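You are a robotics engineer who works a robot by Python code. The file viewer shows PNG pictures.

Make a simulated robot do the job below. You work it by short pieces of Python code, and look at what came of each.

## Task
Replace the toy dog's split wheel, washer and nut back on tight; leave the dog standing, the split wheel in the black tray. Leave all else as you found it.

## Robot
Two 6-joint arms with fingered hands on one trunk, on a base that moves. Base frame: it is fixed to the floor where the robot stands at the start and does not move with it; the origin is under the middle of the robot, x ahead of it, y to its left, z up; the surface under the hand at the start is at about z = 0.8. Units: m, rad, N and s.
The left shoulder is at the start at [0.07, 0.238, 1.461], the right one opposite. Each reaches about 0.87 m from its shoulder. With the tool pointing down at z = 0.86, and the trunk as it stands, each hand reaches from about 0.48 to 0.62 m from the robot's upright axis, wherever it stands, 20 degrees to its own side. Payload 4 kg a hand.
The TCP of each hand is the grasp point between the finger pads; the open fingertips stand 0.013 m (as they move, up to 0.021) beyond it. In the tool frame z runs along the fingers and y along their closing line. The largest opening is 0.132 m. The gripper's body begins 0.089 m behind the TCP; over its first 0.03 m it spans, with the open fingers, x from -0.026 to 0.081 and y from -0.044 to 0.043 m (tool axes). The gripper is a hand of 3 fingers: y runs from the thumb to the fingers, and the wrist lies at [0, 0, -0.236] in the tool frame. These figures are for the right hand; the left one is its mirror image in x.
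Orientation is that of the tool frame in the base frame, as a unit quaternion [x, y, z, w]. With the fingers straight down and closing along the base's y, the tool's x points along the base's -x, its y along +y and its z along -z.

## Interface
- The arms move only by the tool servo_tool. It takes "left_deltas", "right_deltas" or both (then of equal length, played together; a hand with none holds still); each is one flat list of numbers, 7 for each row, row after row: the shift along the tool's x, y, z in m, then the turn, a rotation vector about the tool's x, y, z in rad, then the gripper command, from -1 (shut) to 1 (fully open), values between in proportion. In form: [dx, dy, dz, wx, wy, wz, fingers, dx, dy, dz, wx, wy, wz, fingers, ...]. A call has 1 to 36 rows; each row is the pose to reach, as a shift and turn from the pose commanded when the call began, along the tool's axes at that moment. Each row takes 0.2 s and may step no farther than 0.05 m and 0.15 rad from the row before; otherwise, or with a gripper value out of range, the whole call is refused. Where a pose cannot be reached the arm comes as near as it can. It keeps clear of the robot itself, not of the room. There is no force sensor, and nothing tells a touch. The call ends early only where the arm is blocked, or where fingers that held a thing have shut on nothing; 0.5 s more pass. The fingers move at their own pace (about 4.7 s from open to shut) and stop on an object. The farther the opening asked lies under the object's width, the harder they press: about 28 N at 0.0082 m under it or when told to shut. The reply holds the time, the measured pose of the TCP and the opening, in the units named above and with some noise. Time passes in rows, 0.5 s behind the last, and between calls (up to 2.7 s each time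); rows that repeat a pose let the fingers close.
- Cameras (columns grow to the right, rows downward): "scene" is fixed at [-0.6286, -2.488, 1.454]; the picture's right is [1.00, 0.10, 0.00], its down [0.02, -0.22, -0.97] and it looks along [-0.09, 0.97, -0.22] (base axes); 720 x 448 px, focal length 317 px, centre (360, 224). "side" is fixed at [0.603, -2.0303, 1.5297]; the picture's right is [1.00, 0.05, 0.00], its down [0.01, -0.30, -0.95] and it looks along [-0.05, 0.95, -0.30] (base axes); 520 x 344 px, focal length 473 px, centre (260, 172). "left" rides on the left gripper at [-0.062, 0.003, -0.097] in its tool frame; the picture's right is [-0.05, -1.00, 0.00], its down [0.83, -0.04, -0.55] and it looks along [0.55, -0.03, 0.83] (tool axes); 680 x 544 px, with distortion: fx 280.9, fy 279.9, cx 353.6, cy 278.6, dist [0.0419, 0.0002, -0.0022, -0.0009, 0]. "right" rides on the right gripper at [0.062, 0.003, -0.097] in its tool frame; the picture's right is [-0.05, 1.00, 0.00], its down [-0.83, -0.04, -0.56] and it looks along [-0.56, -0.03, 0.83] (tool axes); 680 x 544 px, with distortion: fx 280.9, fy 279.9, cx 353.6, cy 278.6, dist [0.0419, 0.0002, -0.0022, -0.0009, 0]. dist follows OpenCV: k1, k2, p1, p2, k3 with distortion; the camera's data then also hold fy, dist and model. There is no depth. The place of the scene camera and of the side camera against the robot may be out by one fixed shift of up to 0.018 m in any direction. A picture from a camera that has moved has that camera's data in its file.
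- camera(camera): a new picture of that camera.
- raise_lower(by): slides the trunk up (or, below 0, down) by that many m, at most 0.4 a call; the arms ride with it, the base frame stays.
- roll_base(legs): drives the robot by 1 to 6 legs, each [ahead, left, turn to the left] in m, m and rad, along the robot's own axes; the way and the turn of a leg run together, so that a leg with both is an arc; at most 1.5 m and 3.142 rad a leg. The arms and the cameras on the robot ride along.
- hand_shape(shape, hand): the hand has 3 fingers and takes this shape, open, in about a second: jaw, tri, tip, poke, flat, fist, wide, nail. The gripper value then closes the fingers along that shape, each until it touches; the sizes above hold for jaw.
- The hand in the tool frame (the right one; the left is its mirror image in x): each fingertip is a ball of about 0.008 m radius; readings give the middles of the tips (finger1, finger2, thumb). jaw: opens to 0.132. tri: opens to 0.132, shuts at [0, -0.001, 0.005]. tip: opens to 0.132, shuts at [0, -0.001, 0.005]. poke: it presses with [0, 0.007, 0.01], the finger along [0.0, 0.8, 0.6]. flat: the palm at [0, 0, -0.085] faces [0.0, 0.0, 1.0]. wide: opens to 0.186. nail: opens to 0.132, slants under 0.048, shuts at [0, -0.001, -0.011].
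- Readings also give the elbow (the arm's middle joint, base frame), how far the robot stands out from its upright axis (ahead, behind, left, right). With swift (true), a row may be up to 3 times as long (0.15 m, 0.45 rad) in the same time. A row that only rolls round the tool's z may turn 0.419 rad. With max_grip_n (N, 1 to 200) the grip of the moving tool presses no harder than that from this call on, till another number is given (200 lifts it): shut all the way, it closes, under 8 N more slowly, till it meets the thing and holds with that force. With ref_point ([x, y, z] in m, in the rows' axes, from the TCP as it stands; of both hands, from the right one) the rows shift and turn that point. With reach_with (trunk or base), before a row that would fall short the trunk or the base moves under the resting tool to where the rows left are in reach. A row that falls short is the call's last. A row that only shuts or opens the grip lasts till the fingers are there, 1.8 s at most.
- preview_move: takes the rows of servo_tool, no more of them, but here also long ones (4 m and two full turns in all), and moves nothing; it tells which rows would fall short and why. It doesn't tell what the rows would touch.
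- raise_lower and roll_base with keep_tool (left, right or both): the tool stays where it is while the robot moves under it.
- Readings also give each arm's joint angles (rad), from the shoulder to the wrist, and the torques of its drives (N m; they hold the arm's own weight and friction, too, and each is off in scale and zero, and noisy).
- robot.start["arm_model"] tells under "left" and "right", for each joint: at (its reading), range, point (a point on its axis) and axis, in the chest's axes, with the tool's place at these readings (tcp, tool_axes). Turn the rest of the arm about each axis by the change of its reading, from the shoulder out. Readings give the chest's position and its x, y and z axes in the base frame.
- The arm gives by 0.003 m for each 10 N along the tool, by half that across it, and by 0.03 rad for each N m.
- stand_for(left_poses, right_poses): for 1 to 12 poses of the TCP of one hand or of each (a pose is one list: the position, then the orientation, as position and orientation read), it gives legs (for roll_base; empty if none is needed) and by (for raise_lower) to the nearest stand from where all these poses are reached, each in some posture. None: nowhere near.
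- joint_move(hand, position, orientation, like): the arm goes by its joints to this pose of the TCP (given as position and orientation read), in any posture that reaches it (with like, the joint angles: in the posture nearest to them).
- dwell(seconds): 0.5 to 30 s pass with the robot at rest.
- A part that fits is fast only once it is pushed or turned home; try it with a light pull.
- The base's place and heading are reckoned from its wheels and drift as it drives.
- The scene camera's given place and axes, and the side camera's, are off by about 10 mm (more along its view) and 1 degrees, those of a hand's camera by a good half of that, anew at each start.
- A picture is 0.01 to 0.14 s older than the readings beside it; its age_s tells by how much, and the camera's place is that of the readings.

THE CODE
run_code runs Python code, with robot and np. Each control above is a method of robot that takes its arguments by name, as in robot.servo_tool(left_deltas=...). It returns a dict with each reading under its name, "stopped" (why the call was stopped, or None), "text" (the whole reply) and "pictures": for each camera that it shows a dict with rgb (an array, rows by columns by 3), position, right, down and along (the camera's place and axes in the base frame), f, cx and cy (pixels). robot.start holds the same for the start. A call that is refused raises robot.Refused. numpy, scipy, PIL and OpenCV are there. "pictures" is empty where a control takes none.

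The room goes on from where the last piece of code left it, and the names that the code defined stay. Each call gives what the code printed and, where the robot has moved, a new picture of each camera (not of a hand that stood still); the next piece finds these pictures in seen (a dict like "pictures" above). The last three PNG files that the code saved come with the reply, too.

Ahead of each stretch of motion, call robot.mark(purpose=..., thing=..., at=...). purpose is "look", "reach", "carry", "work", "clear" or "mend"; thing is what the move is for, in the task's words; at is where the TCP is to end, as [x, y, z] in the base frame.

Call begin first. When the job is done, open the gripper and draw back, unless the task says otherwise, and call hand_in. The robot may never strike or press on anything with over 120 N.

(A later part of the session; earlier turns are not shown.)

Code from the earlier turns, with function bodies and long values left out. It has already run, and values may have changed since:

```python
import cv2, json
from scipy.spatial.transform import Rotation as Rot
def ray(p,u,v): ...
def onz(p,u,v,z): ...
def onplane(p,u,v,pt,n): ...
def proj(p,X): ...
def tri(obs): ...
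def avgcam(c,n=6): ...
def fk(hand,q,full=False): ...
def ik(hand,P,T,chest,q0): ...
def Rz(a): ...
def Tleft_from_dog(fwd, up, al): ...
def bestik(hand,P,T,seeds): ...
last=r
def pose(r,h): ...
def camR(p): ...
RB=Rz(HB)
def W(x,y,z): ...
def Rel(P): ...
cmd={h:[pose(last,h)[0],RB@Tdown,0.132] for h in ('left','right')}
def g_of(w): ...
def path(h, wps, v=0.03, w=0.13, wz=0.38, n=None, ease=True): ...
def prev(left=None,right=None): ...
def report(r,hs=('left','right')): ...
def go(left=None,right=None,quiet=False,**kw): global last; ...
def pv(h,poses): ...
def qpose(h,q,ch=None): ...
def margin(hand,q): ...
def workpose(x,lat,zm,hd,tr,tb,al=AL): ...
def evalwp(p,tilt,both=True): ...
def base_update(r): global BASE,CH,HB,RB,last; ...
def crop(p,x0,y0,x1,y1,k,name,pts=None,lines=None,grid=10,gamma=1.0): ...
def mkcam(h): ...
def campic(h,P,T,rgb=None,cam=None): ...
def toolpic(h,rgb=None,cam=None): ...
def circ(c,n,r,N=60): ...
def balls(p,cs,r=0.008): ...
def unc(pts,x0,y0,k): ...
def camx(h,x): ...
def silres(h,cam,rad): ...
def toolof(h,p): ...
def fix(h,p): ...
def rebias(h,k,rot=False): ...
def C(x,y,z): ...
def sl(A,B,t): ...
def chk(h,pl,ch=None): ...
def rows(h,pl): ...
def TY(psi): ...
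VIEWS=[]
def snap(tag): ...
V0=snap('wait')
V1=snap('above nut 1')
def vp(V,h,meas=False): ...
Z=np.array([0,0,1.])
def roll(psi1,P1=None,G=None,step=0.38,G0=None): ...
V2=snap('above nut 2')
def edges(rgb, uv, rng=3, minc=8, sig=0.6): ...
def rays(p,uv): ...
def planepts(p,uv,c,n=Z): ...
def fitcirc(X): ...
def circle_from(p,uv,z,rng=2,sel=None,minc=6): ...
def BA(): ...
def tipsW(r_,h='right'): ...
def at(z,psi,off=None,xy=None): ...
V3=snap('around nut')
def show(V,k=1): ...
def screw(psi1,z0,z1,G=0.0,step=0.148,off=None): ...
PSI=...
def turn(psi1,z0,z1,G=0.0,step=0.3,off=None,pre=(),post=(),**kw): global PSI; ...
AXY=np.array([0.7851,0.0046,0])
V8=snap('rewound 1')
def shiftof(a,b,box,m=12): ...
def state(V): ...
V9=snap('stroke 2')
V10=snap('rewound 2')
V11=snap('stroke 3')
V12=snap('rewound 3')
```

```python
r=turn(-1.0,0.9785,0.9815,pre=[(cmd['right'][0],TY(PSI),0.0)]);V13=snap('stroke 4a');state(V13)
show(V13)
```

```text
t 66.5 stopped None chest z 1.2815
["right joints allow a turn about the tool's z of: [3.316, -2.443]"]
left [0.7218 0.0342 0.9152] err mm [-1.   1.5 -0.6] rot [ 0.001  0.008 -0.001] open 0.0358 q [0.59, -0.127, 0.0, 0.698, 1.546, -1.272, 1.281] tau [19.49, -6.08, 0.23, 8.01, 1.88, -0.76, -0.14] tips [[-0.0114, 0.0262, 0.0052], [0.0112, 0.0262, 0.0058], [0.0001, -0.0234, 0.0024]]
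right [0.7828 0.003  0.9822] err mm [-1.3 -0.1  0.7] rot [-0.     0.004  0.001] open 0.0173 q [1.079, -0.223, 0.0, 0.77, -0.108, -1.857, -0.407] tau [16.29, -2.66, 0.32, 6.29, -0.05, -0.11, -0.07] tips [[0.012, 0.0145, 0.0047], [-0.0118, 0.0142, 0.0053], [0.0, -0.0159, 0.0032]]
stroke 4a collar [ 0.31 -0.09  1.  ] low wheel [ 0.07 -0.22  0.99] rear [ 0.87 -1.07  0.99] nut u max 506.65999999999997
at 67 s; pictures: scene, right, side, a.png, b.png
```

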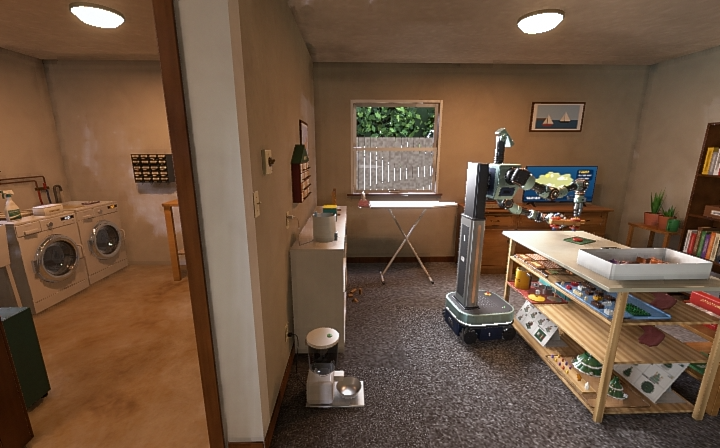

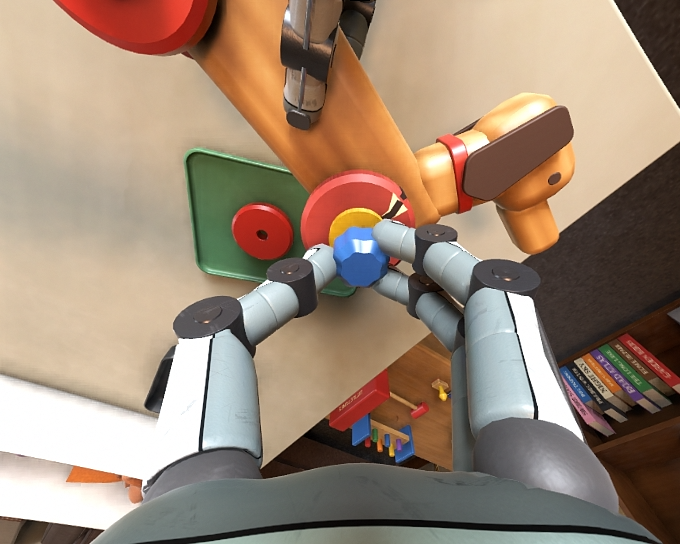

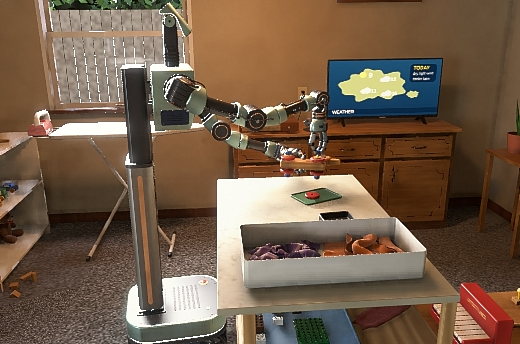

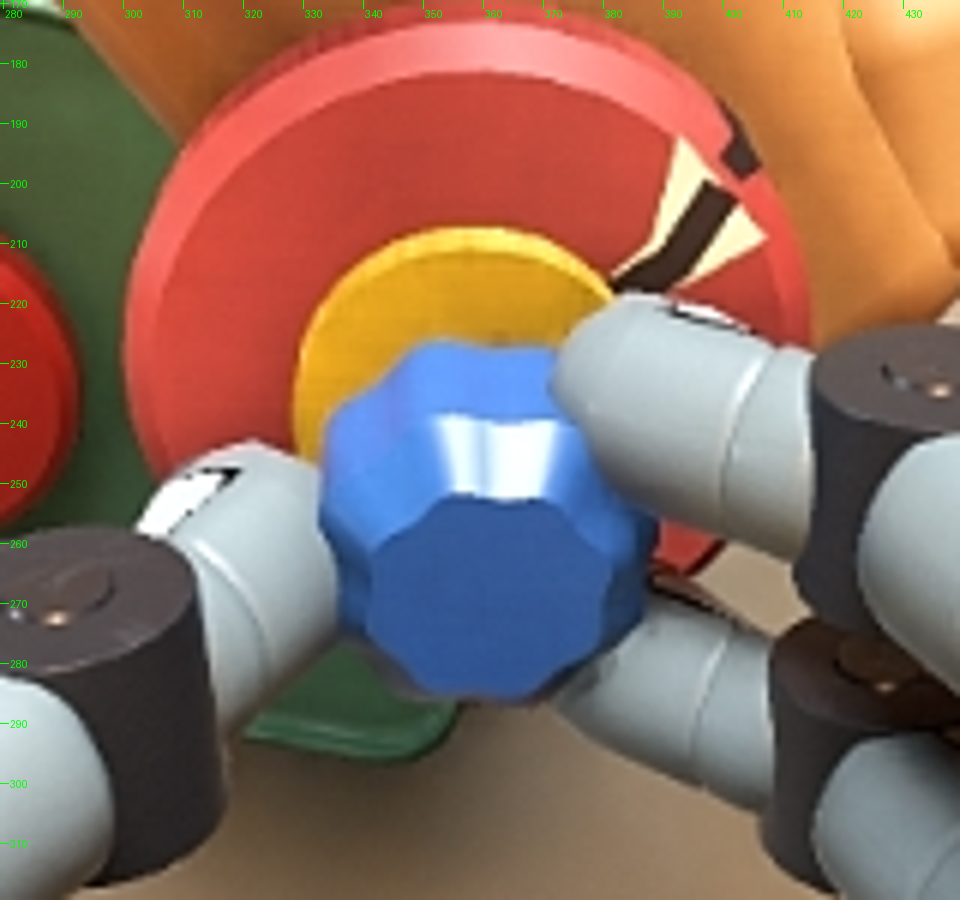

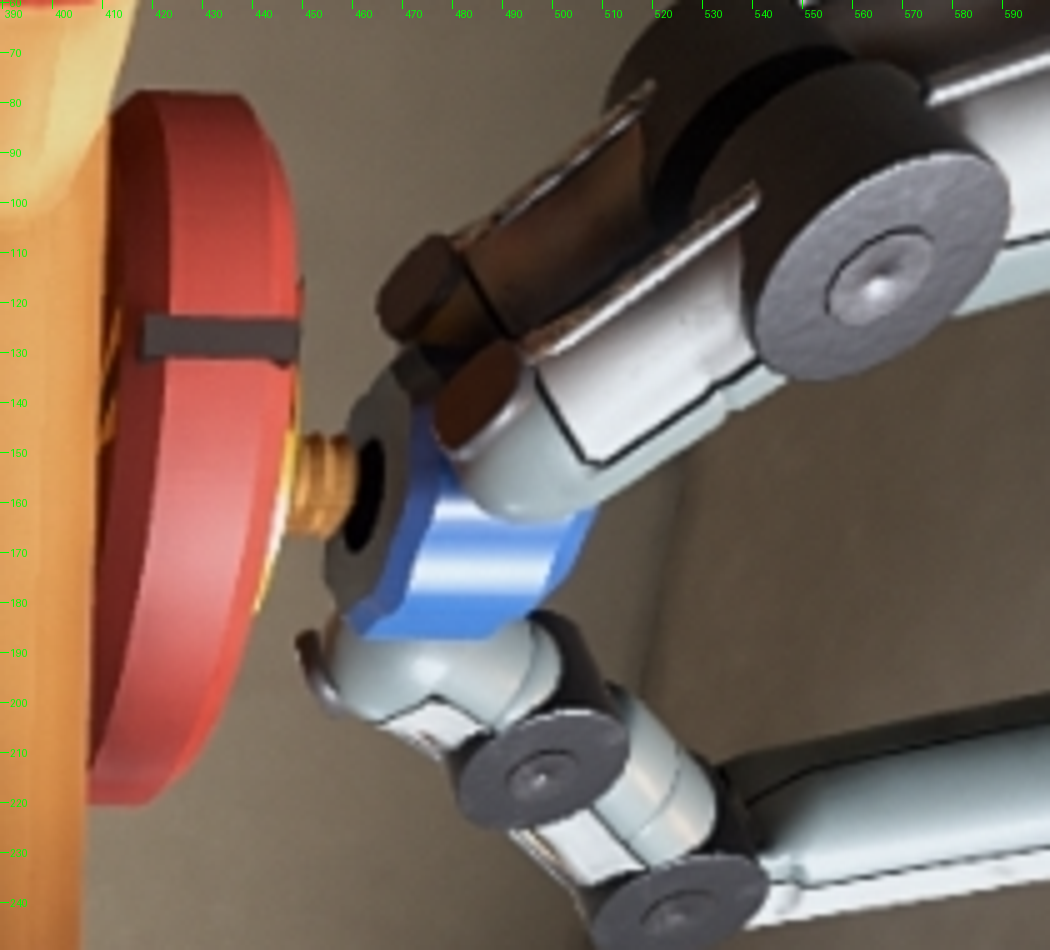

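```python
p0=vp(V0,'right',True)
print('green',[onz(p0,u,v,0.81) for u,v in [(184,14),(252,192),(424,156)]])
print('black',[onz(p0,u,v,0.83) for u,v in [(343,301),(331,378),(256,371)]])
NUT=C(0.535,-0.39,0);NUT[2]=0.80;WSH=C(0.615,-0.355,0);WSH[2]=0.80;print(NUT,WSH)
crop(p0,0,0,680,544,1.5,'a.png',pts=proj(p0,[NUT,WSH]),grid=0)
PS=-1.6
pl=path('right',[(at(0.992,PSI),TY(PSI),0,0.006),(C(0.668,-0.17,-0.285),TY(-1.15),0,0.025),(C(0.615,-0.31,-0.36),TY(-1.45),0),(at(0.85,PS,xy=NUT),TY(PS),0),(at(0.822,PS,xy=NUT),TY(PS),0,0.012)])
print(len(pl));chk('right',pl);prev(right=pl)
```

```text
green [array([ 0.6585, -0.0875,  0.81  ]), array([ 0.7299, -0.2101,  0.81  ]), array([ 0.8901, -0.1087,  0.81  ])]
black [array([ 0.8719, -0.3051,  0.83  ]), array([ 0.9089, -0.4672,  0.83  ]), array([ 0.7895, -0.4925,  0.83  ])]
[ 0.723  -0.3001  0.8   ] [ 0.7924 -0.247   0.8   ]
17
right [(0.123, 5), (0.114, 5), (0.099, 5), (0.074, 5), (0.041, 5), (0.022, 5), (0.017, 5), (0.023, 5), (0.038, 5), (0.055, 5), (0.063, 5), (0.071, 5), (0.091, 5), (0.123, 5), (0.157, 5), (0.189, 5), (0.218, 5)] [ 0.4178  0.3806  0.      1.3546  0.3557 -1.7891 -0.0522]
every row is in reach
right fingertips at the last pose, as now bent (base frame): [[0.733, -0.286, 0.817], [0.737, -0.309, 0.817], [0.705, -0.304, 0.819]]
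at 67 s; pictures: scene, side, a.png
```

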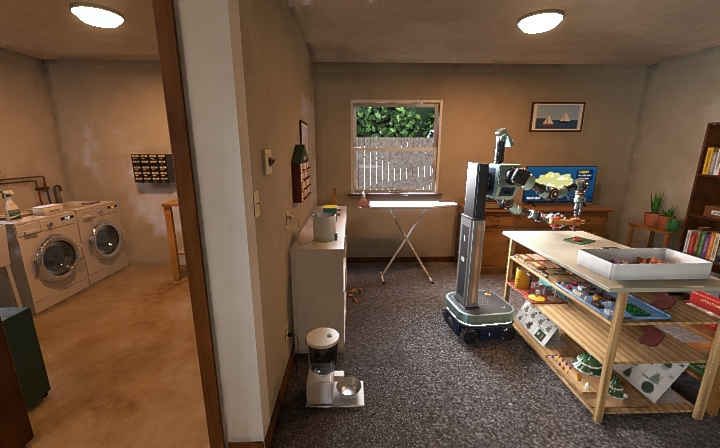

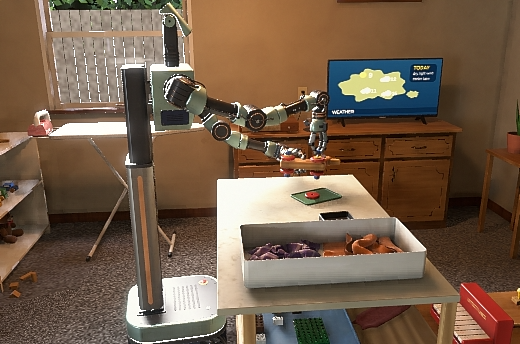

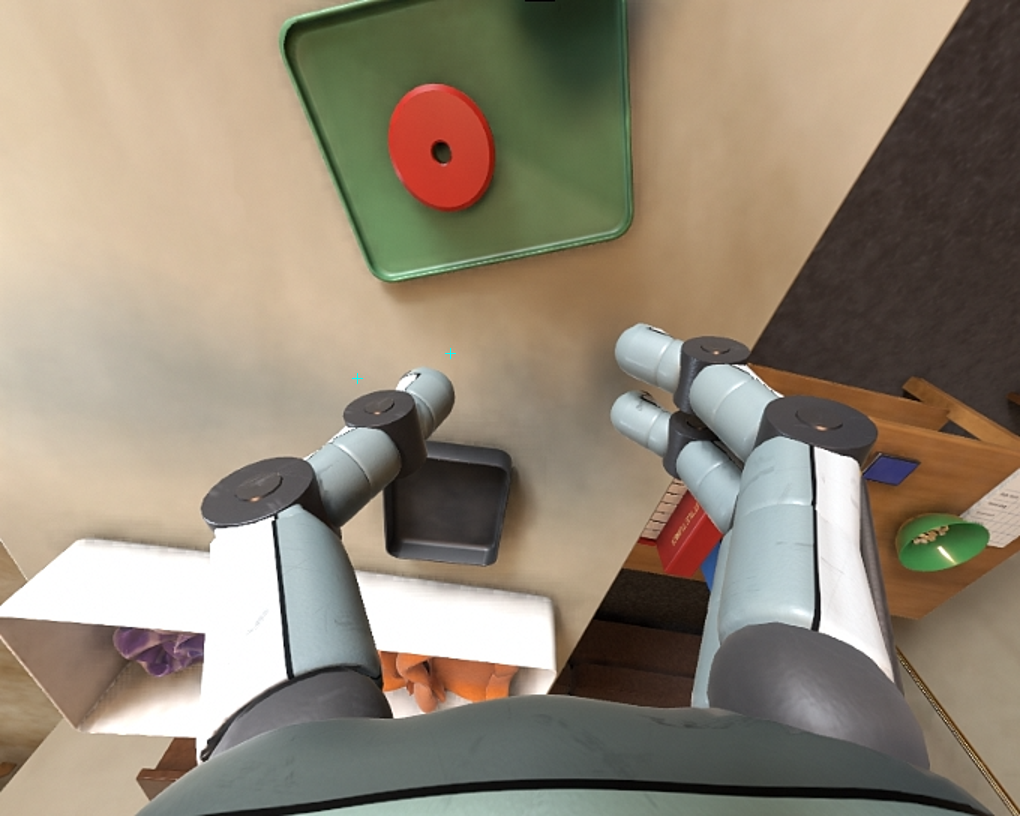

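```python
pl=path('right',[(at(0.992,PSI),TY(PSI),0,0.006),(C(0.672,-0.17,-0.287),TY(-1.15),0,0.025),(C(0.632,-0.31,-0.365),TY(-1.45),0),(at(0.85,PS,xy=NUT),TY(PS),0),(at(0.824,PS,xy=NUT),TY(PS),0,0.012)])
chk('right',pl)
robot.mark(purpose='carry',thing='nut',at=[float(x) for x in at(0.815,PS,xy=NUT)])
r=go(right=pl);PSI=PS;V14=snap('nut above table')
crop(V14['right'],260,160,460,320,5,'a.png');crop(V14['left'],400,100,500,200,10,'b.png')
```

```text
right [(0.123, 5), (0.115, 5), (0.111, 5), (0.096, 5), (0.064, 5), (0.05, 5), (0.054, 5), (0.071, 5), (0.095, 5), (0.119, 5), (0.117, 5), (0.104, 5), (0.103, 5), (0.121, 5), (0.151, 5), (0.182, 5), (0.213, 5)] [ 0.4188  0.3819  0.      1.3593  0.3573 -1.7945 -0.0509]
t 70.4 stopped None chest z 1.282
["right joints allow a turn about the tool's z of: [2.967, -2.793]"]
left [0.7215 0.0338 0.916 ] err mm [-1.3  1.1  0.2] rot [ 0.003  0.008 -0.002] open 0.0358 q [0.592, -0.127, 0.0, 0.693, 1.548, -1.272, 1.279] tau [18.68, -6.03, 0.3, 8.03, 1.9, -0.77, -0.17] tips [[-0.0114, 0.0262, 0.0052], [0.0112, 0.0262, 0.0058], [0.0001, -0.0234, 0.0024]]
right [ 0.72   -0.3021  0.8238] err mm [-1.3 -1.4 -0.2] rot [0.001 0.002 0.003] open 0.0171 q [0.422, 0.38, 0.0, 1.349, 0.356, -1.784, -0.061] tau [11.45, 4.25, 0.44, 5.77, -0.12, -0.04, -0.06] tips [[0.0114, 0.0147, 0.0039], [-0.0118, 0.0142, 0.0053], [0.0, -0.0159, 0.0032]]
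at 70 s; pictures: scene, right, side, a.png, b.png
```

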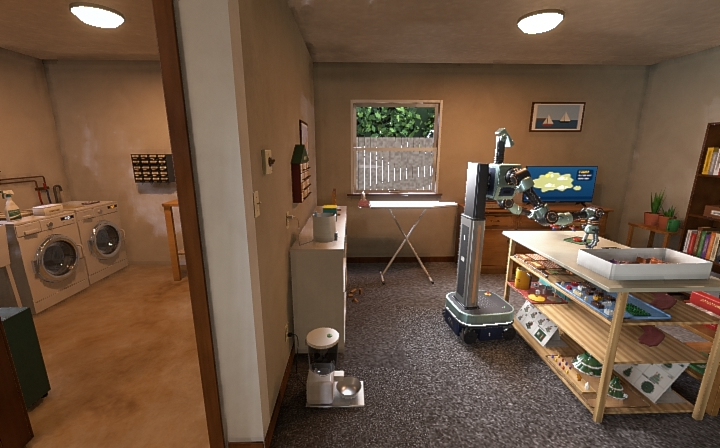

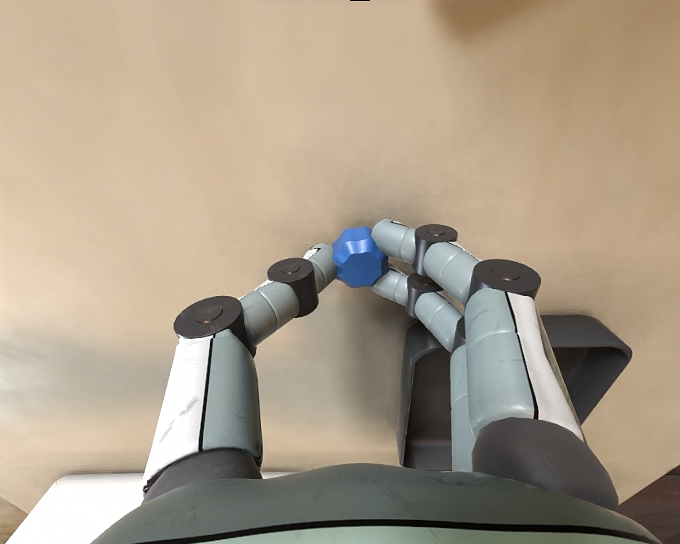

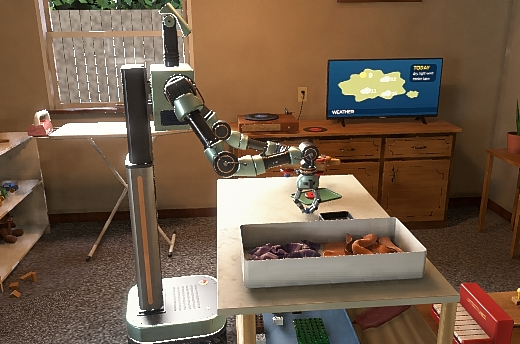

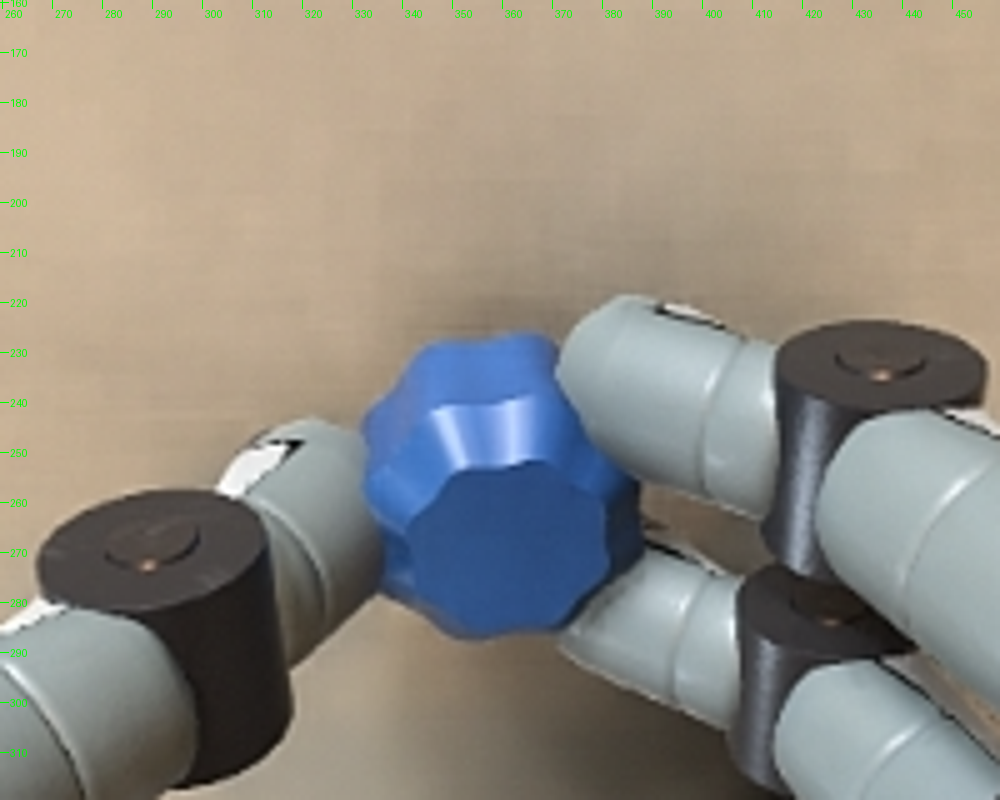

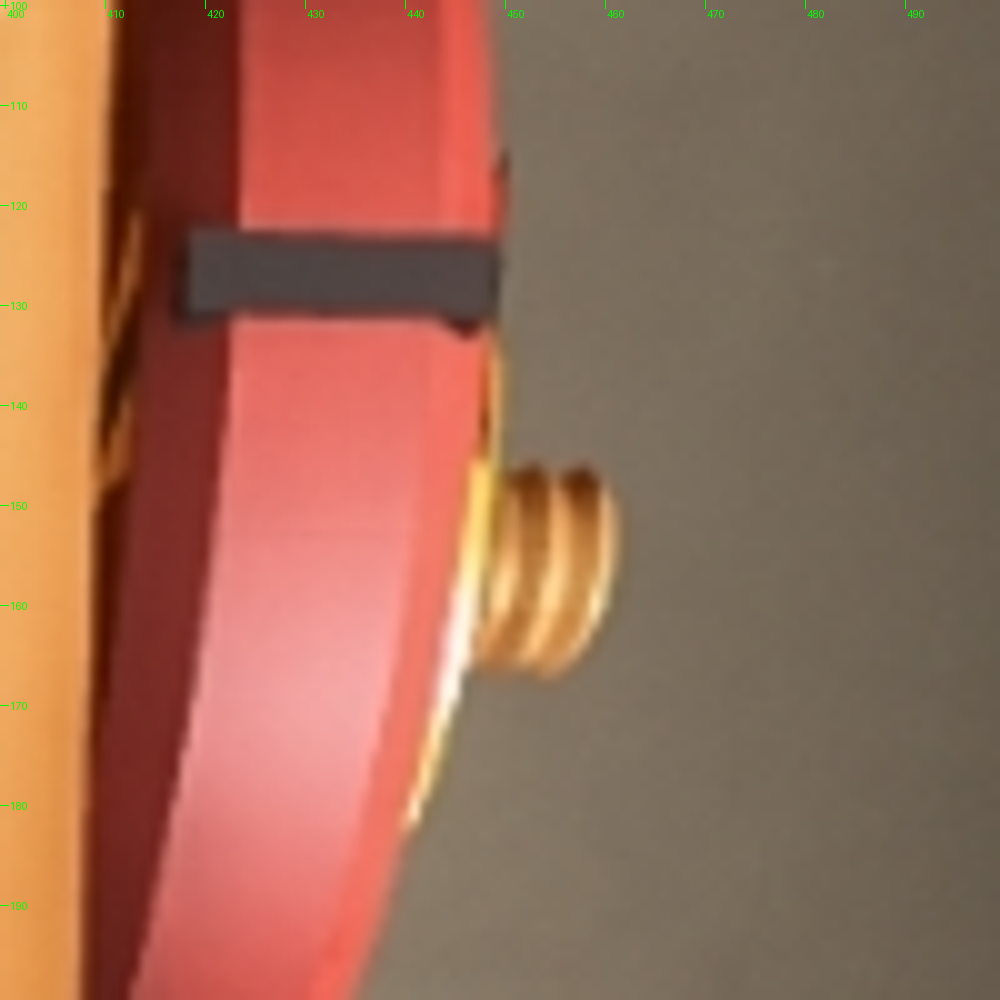

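```python
def jac(h,q):
    q=np.array(q,float);J=np.zeros((3,7));p=fk(h,q)[0]
    for i in (0,1,3,4,5,6):
        d=q.copy();d[i]+=1e-5;J[:,i]=RB@(fk(h,d)[0]-p)/1e-5
    return J
def force(h,r_,ref):
    # change of outside force on the TCP from the drive torques
    dt=np.array(r_[h+'_joint torques'])-np.array(ref[h+'_joint torques'] if isinstance(ref,dict) else ref);w=1/np.array([0.45,0.3,1e3,0.25,0.08,0.1,1e3])
    return -np.linalg.lstsq(jac(h,r_[h+'_joint angles']).T*w[:,None],dt*w,rcond=None)[0]
ref=last
for z in (0.816,0.8145,0.813):
    P1=at(z,PS,xy=NUT);r=go(right=path('right',[(P1,None,None)],v=0.003),quiet=True);F=force('right',r,ref)
    print(z,r['right_position'],F,r['right_joint torques'],r['right_joint angles'],r['clock'])
    if F[2]>1.8: break
V15=snap('nut down');crop(V15['right'],260,160,460,320,5,'a.png')
```

```text
0.816 [0.7217, -0.302, 0.8157] [ 0.3513  0.1762 -0.5743] [10.75, 4.85, 0.28, 6.09, -0.07, -0.08, -0.01] [0.424, 0.374, 0.0, 1.325, 0.347, -1.759, -0.068] 71.5
0.8145 [0.7211, -0.3008, 0.8136] [-0.4955 -0.0414  1.2319] [11.04, 4.78, 0.63, 5.3, 0.01, 0.11, -0.07] [0.422, 0.37, 0.0, 1.323, 0.344, -1.756, -0.068] 72.0
0.813 [0.7211, -0.301, 0.8136] [-1.353   1.1682  3.6179] [10.55, 4.38, 0.47, 4.71, -0.47, 0.21, -0.08] [0.422, 0.372, 0.0, 1.319, 0.346, -1.752, -0.07] 72.5
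at 72 s; pictures: scene, right, side, a.png
```

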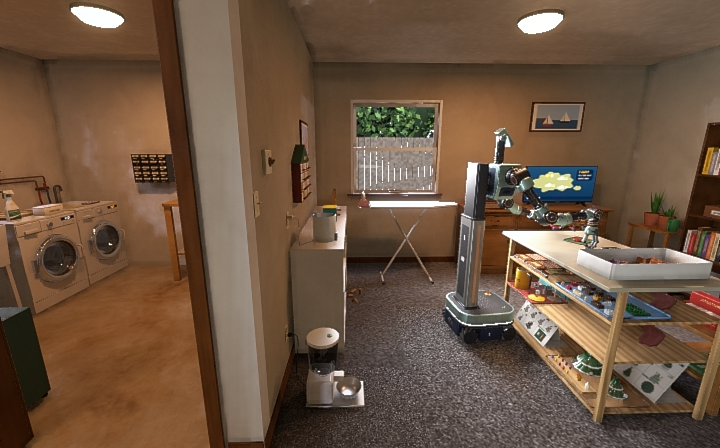

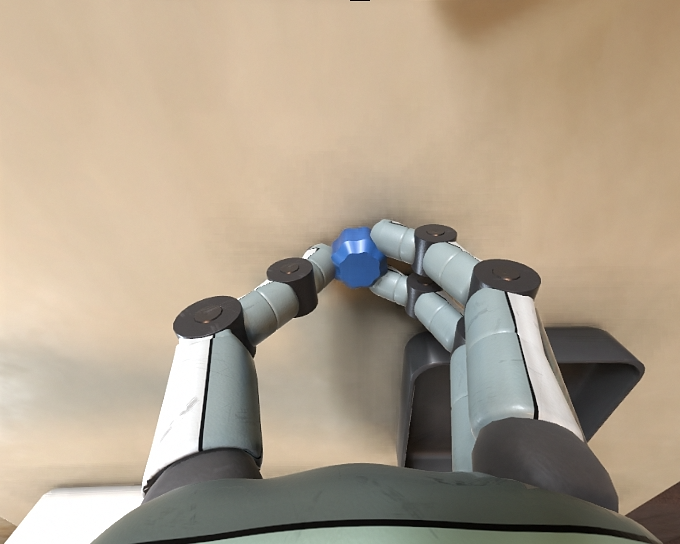

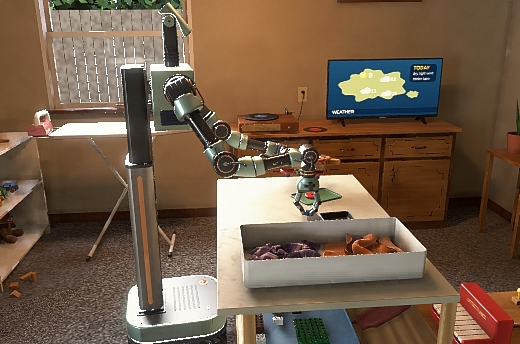

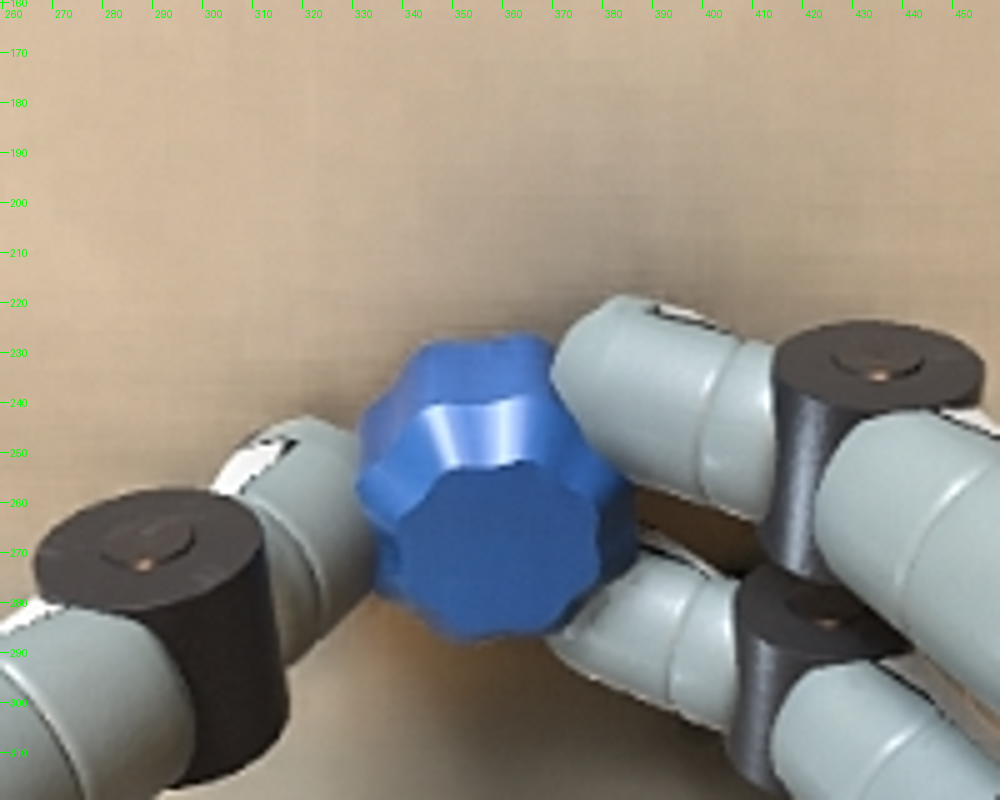

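```python
robot.mark(purpose='clear',thing='nut',at=[float(x) for x in at(0.865,PS,xy=NUT+[0.02,0.015,0])])
P1=at(0.8143,PS,xy=NUT)
r=go(right=[(P1,TY(PS),0.0),(P1,TY(PS),0.04),(P1+0.008*Z,TY(PS),0.044),(P1+0.027*Z,TY(PS),0.05),(at(0.865,PS,xy=NUT+[0.02,0.015,0]),TY(PS),0.056)],quiet=True);V16=snap('nut left')
robot.mark(purpose='reach',thing='washer',at=[float(x) for x in at(0.96,PS)])
r=robot.hand_shape(shape='nail',hand='right');last=r;cmd['right'][2]=0.132;report(r,['right'])
pl=path('right',[(C(0.632,-0.31,-0.365),TY(PS),0.11),(C(0.672,-0.18,-0.29),TY(PS),0.07,0.025),(at(0.988,PS),TY(PS),0.043,0.018)])
chk('right',pl);r=go(right=pl);V17=snap('above washer')
crop(V17['right'],240,150,480,330,4.5,'a.png');crop(V17['left'],390,40,620,270,4.5,'b.png');crop(V16['right'],240,150,480,330,4,'c.png')
```

```text
t 76.2 stopped None chest z 1.2803
right [ 0.7407 -0.2853  0.8653] err mm [-0.6  0.4  0.3] rot [0.001 0.002 0.006] open 0.1315 q [0.529, 0.347, 0.0, 1.335, 0.314, -1.873, -0.061] tau [12.22, 3.59, 0.48, 5.72, -0.08, -0.03, -0.03] tips [[0.012, 0.0732, 0.0067], [-0.0119, 0.0716, 0.0063], [-0.0003, -0.073, 0.005]]
right [(0.117, 5), (0.12, 5), (0.124, 5), (0.118, 5), (0.101, 5), (0.083, 5), (0.068, 5), (0.059, 5), (0.06, 5), (0.071, 5), (0.095, 5), (0.113, 5), (0.12, 5), (0.122, 5), (0.123, 5)] [ 1.076  -0.2255  0.      0.7975 -0.1104 -1.8843  0.1946]
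t 80.5 stopped None chest z 1.2813
["right joints allow a turn about the tool's z of: [2.793, -3.142]"]
left [0.7225 0.0336 0.9155] err mm [-0.3  0.9 -0.3] rot [ 0.001  0.008 -0.001] open 0.0358 q [0.59, -0.127, 0.0, 0.698, 1.546, -1.272, 1.281] tau [19.1, -5.85, 0.14, 7.9, 1.89, -0.75, -0.16] tips [[-0.0114, 0.0262, 0.0052], [0.0112, 0.0262, 0.0058], [0.0001, -0.0234, 0.0024]]
right [0.7827 0.0033 0.9873] err mm [-0.7 -0.6 -0.7] rot [-0.     0.003 -0.002] open 0.0414 q [1.086, -0.225, 0.0, 0.778, -0.11, -1.869, 0.197] tau [16.83, -2.59, 0.3, 5.84, -0.08, 0.01, -0.07] tips [[0.0112, 0.0288, -0.0111], [-0.0116, 0.0291, -0.0094], [0.0001, -0.0299, -0.0125]]
at 80 s; pictures: scene, right, side, a.png, b.png, c.png
```

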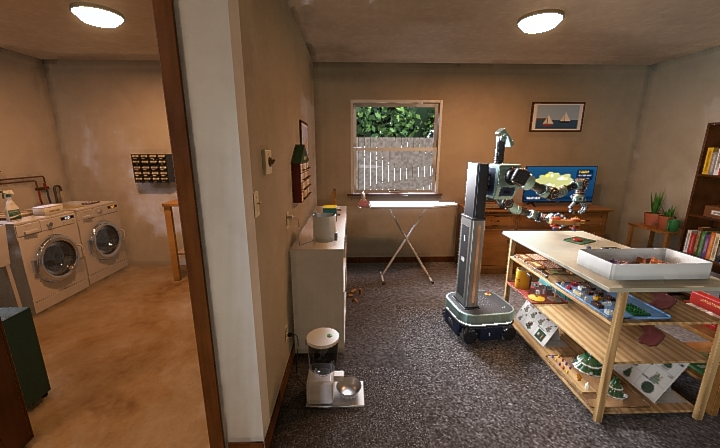

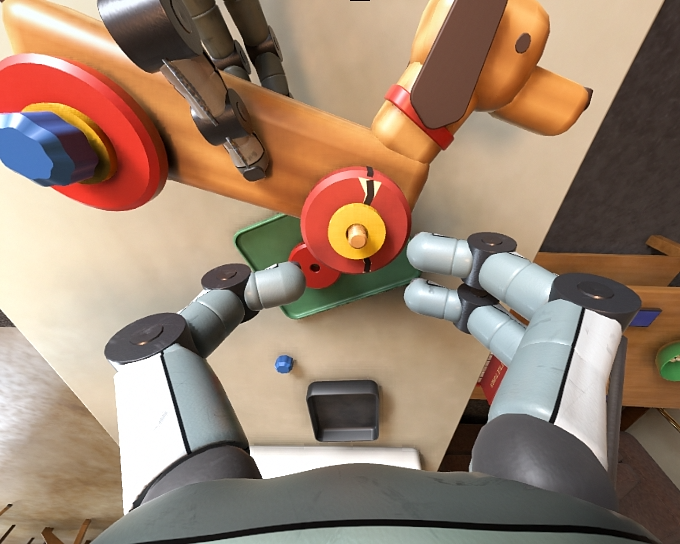

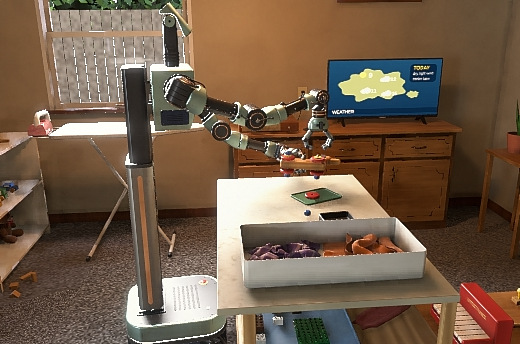

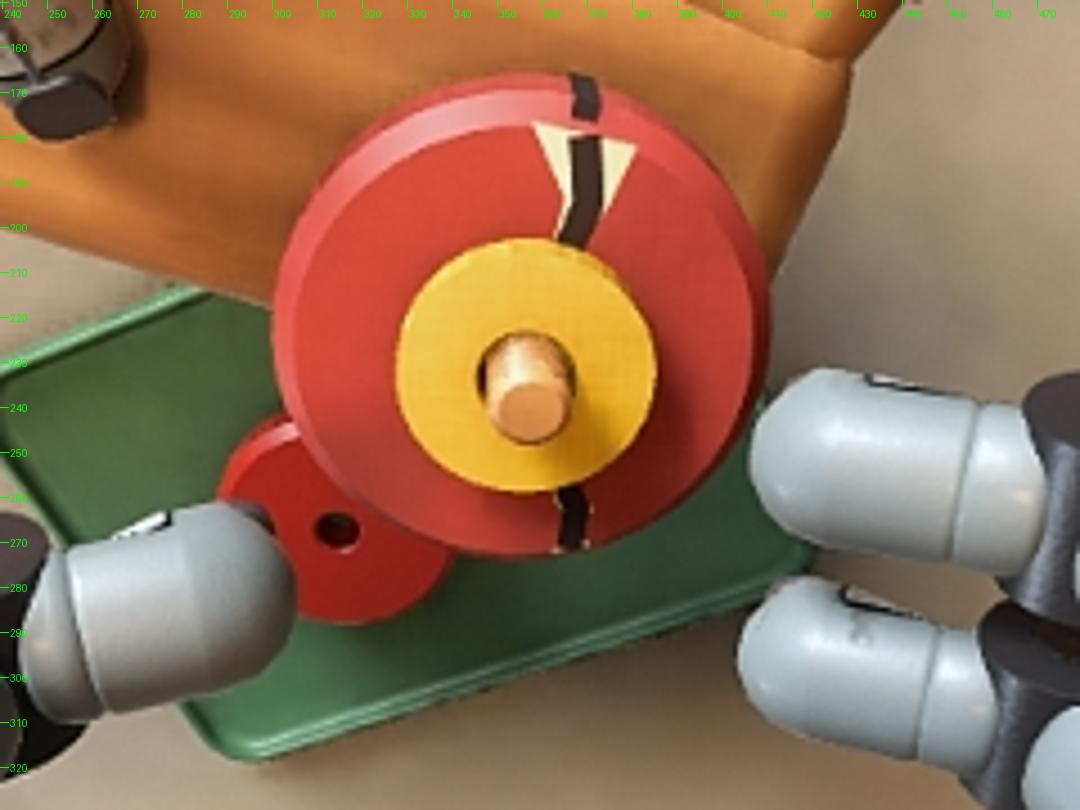

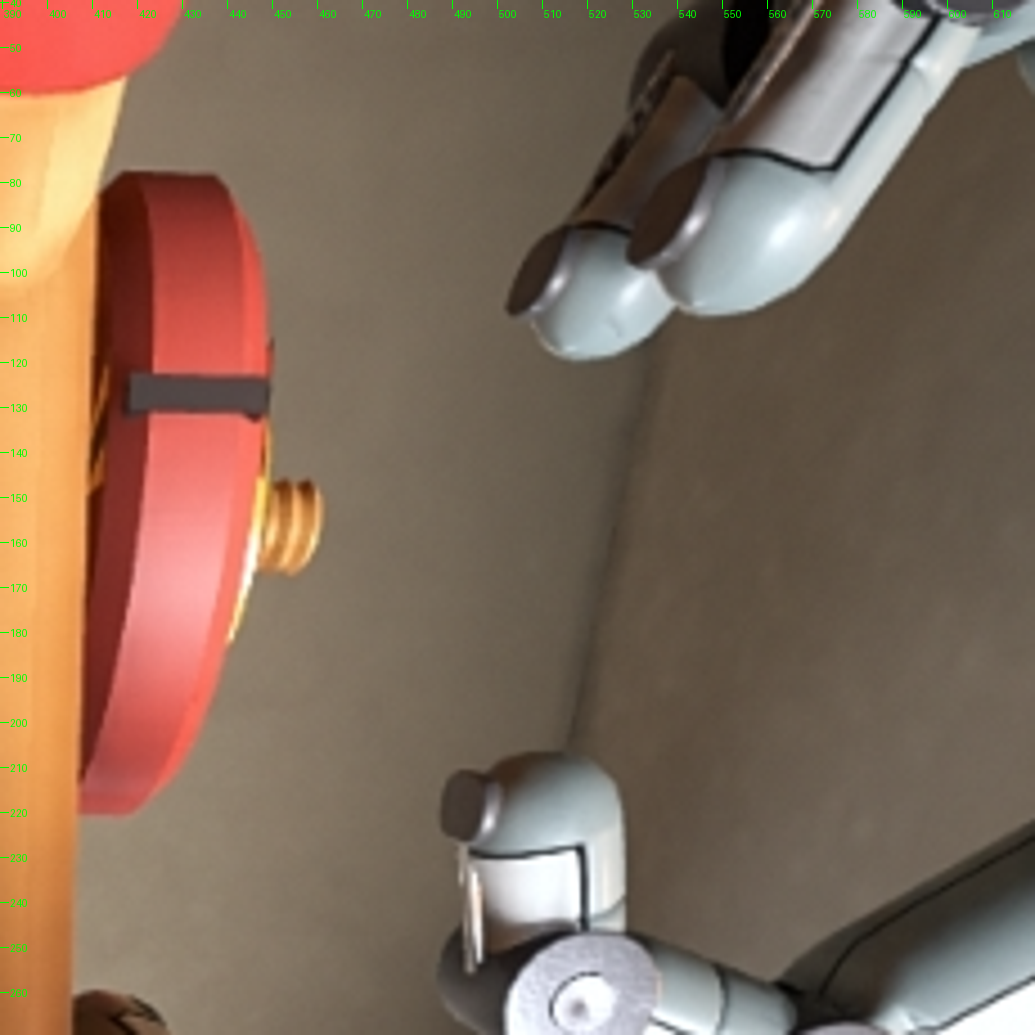

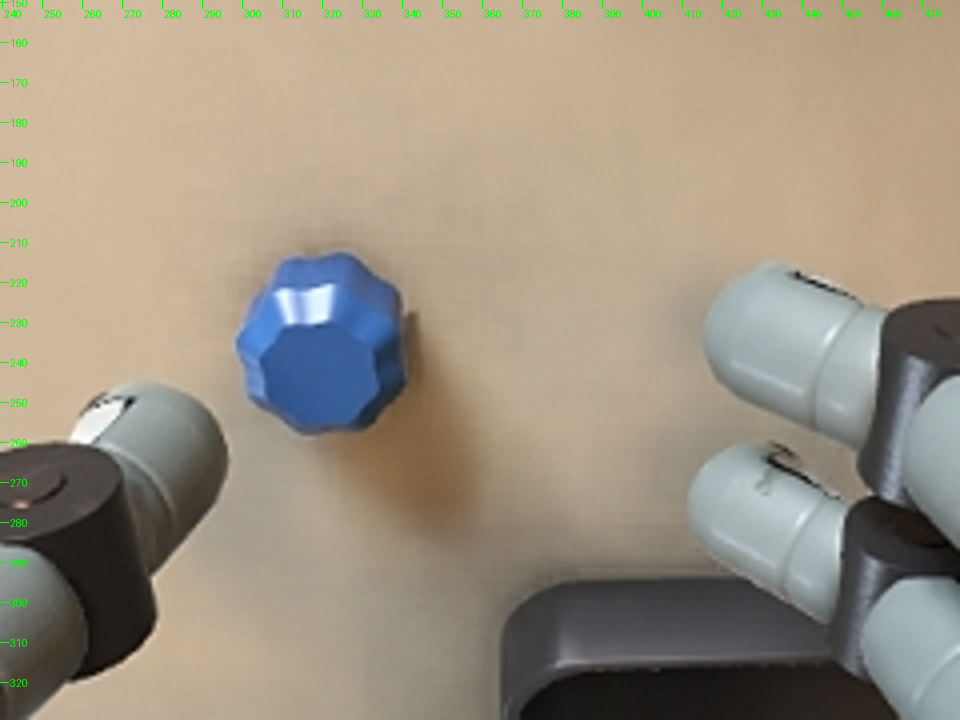

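```python
pL=vp(V17,'left');pL=campic('left',np.array([0.7224,0.0333,0.9159]),Rot.from_rotvec([0.0015,0.0065,-0.002]).as_matrix()@cmd['left'][1],V17['left']['rgb']);LP=dict(pL)
def lp(V): d=dict(LP);d['rgb']=V['left']['rgb'];return d
def rpose(V):
    P_,T_=pose(V['r'],'right');c=V['cmd']['right'];return 0.5*(P_+c[0]+[-0.0004,-0.0003,-0.0005]),sl(T_,c[1],0.4)
def rp(V): return campic('right',*rpose(V),V['right']['rgb'])
P_,T_=rpose(V17)
for n_,uv,x in (('f1 nail',(632,265),0.0115),('f2 nail',(510,314),-0.0115),('thumb nail',(452,775),0)):
    X=onplane(pL,*unc([uv],390,40,4.5)[0],P_+x*T_[:,0],T_[:,0]);print(n_,T_.T@(X-P_))
p=rp(V17)
tipR=unc([(531,411)],240,150,4.5)[0]
print('axle tip',tri([(p,*tipR),(pL,457.8,156.7)]))
fw,E=circle_from(p,unc([(396,365),(528,238),(657,365),(530,492)],240,150,4.5),0.9565,1.5);print('washer',fw)
fh,E2=circle_from(p,unc([(478,380),(525,330),(577,380),(490,410)],240,150,4.5),0.9565,1.0,lambda E:E[:,1]<238);print('hole',fh)
ft,E3=circle_from(p,unc([(293,335),(520,122),(752,330),(700,195)],240,150,4.5),0.952,1.5,lambda E:E[:,1]<245);print('wheel top',ft)
tw=P_+np.array(V17['r']['right_fingertips'])@T_.T
L=[proj(pL,circ(np.r_[AXY[:2],z],Z,rad)) for z,rad in ((0.9645,0.004),(0.9565,0.016),(0.952,0.0285),(0.9495,0.0315),(0.9405,0.0315))]
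crop(pL,390,40,620,270,4.5,'b.png',lines=L+balls(pL,tw))
```

```text
f1 nail [ 0.0115  0.0251 -0.0024]
f2 nail [-0.0115  0.0255 -0.0022]
thumb nail [ 0.     -0.0246 -0.0019]
axle tip (array([0.7838, 0.005 , 0.9663]), [0.000558532908028693, 0.0005585329080286962])
washer (array([0.7828, 0.0042, 0.9565]), np.float64(0.016100331097040437), np.float64(0.08018900661946674))
hole (array([0.7829, 0.0044, 0.9565]), np.float64(0.006225612401936723), np.float64(0.07524478776778798))
wheel top (array([0.7826, 0.0044, 0.952 ]), np.float64(0.028908222039141927), np.float64(0.07235620694099124))
at 80 s; pictures: b.png
```

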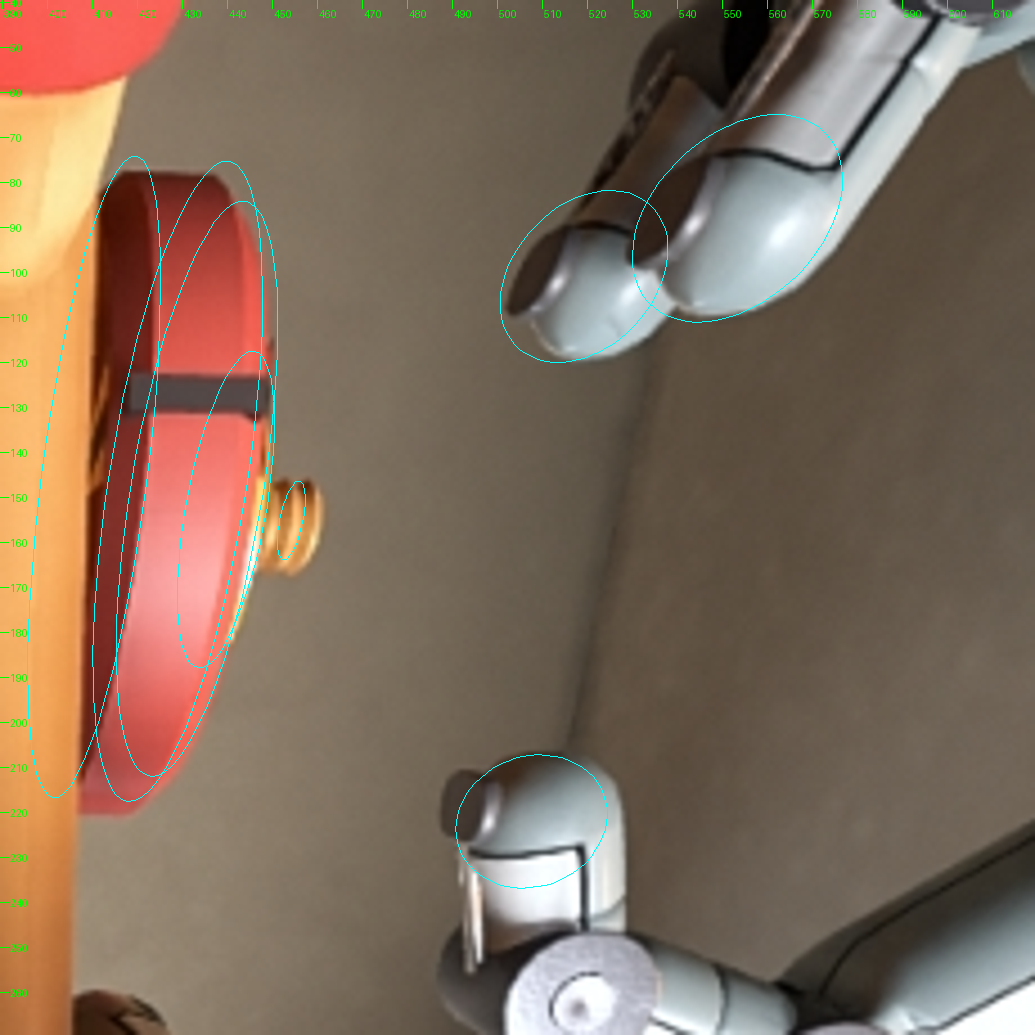

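```python
AXY=np.array([0.7839,0.0046,0]);WO=np.array([0,0.0012,0])
LREF=np.mean([V['r']['left_joint torques'] for V in (V0,V1,V2,V3,V8,V13,V14,V17)],0)
def dogF(r_):
    d=np.array(r_['left_joint torques'])-LREF
    return round(float(-(d[4]/0.245*0.75-d[1]/0.35*0.15+d[3]/0.38*0.10)),2)
print([(V['tag'],dogF(V['r'])) for V in VIEWS])
pl=path('right',[(at(0.957,PS,WO),None,0.036,0.01),(at(0.9498,PS,WO),None,0.036,0.003)])
r=go(right=pl);V18=snap('nails on wheel');state(V18);print('F on dog',dogF(r))
def show(V): crop(V['right'],270,170,450,330,5.5,'a.png');crop(V['left'],390,50,580,260,5,'b.png')
show(V18)
```

```text
[('wait', -0.17), ('above nut 1', 0.0), ('above nut 2', 0.01), ('around nut', -0.02), ('nut gripped', 0.57), ('quarter', 2.65), ('stroke 1', 0.0), ('released 1', 0.07), ('rewound 1', 0.06), ('stroke 2', 1.86), ('rewound 2', 0.02), ('stroke 3', 2.63), ('rewound 3', 0.04), ('stroke 4a', 0.02), ('nut above table', -0.02), ('nut down', 0.14), ('nut left', 0.17), ('above washer', 0.12)]
t 81.9 stopped None chest z 1.2813
["right joints allow a turn about the tool's z of: [2.793, -3.142]"]
left [0.7225 0.0336 0.9154] err mm [-0.3  0.9 -0.4] rot [ 0.001  0.008 -0.001] open 0.0358 q [0.59, -0.127, 0.0, 0.698, 1.546, -1.272, 1.281] tau [19.17, -5.83, 0.25, 7.94, 1.9, -0.76, -0.15] tips [[-0.0114, 0.0262, 0.0052], [0.0112, 0.0262, 0.0058], [0.0001, -0.0234, 0.0024]]
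right [0.7825 0.0037 0.9503] err mm [-0.2 -0.6  0.5] rot [-0.     0.003 -0.002] open 0.0357 q [1.044, -0.225, 0.0, 0.737, -0.115, -1.787, 0.201] tau [16.39, -3.16, 0.37, 6.4, -0.11, 0.03, -0.07] tips [[0.0123, 0.0272, -0.0098], [-0.0123, 0.0265, -0.0106], [0.0007, -0.0269, -0.0123]]
nails on wheel collar [ 0.31 -0.09  1.  ] low wheel [ 0.01 -0.19  0.99] rear [ 0.9  -1.12  0.99] nut u max None
F on dog 0.09
at 82 s; pictures: scene, right, side, a.png, b.png
```

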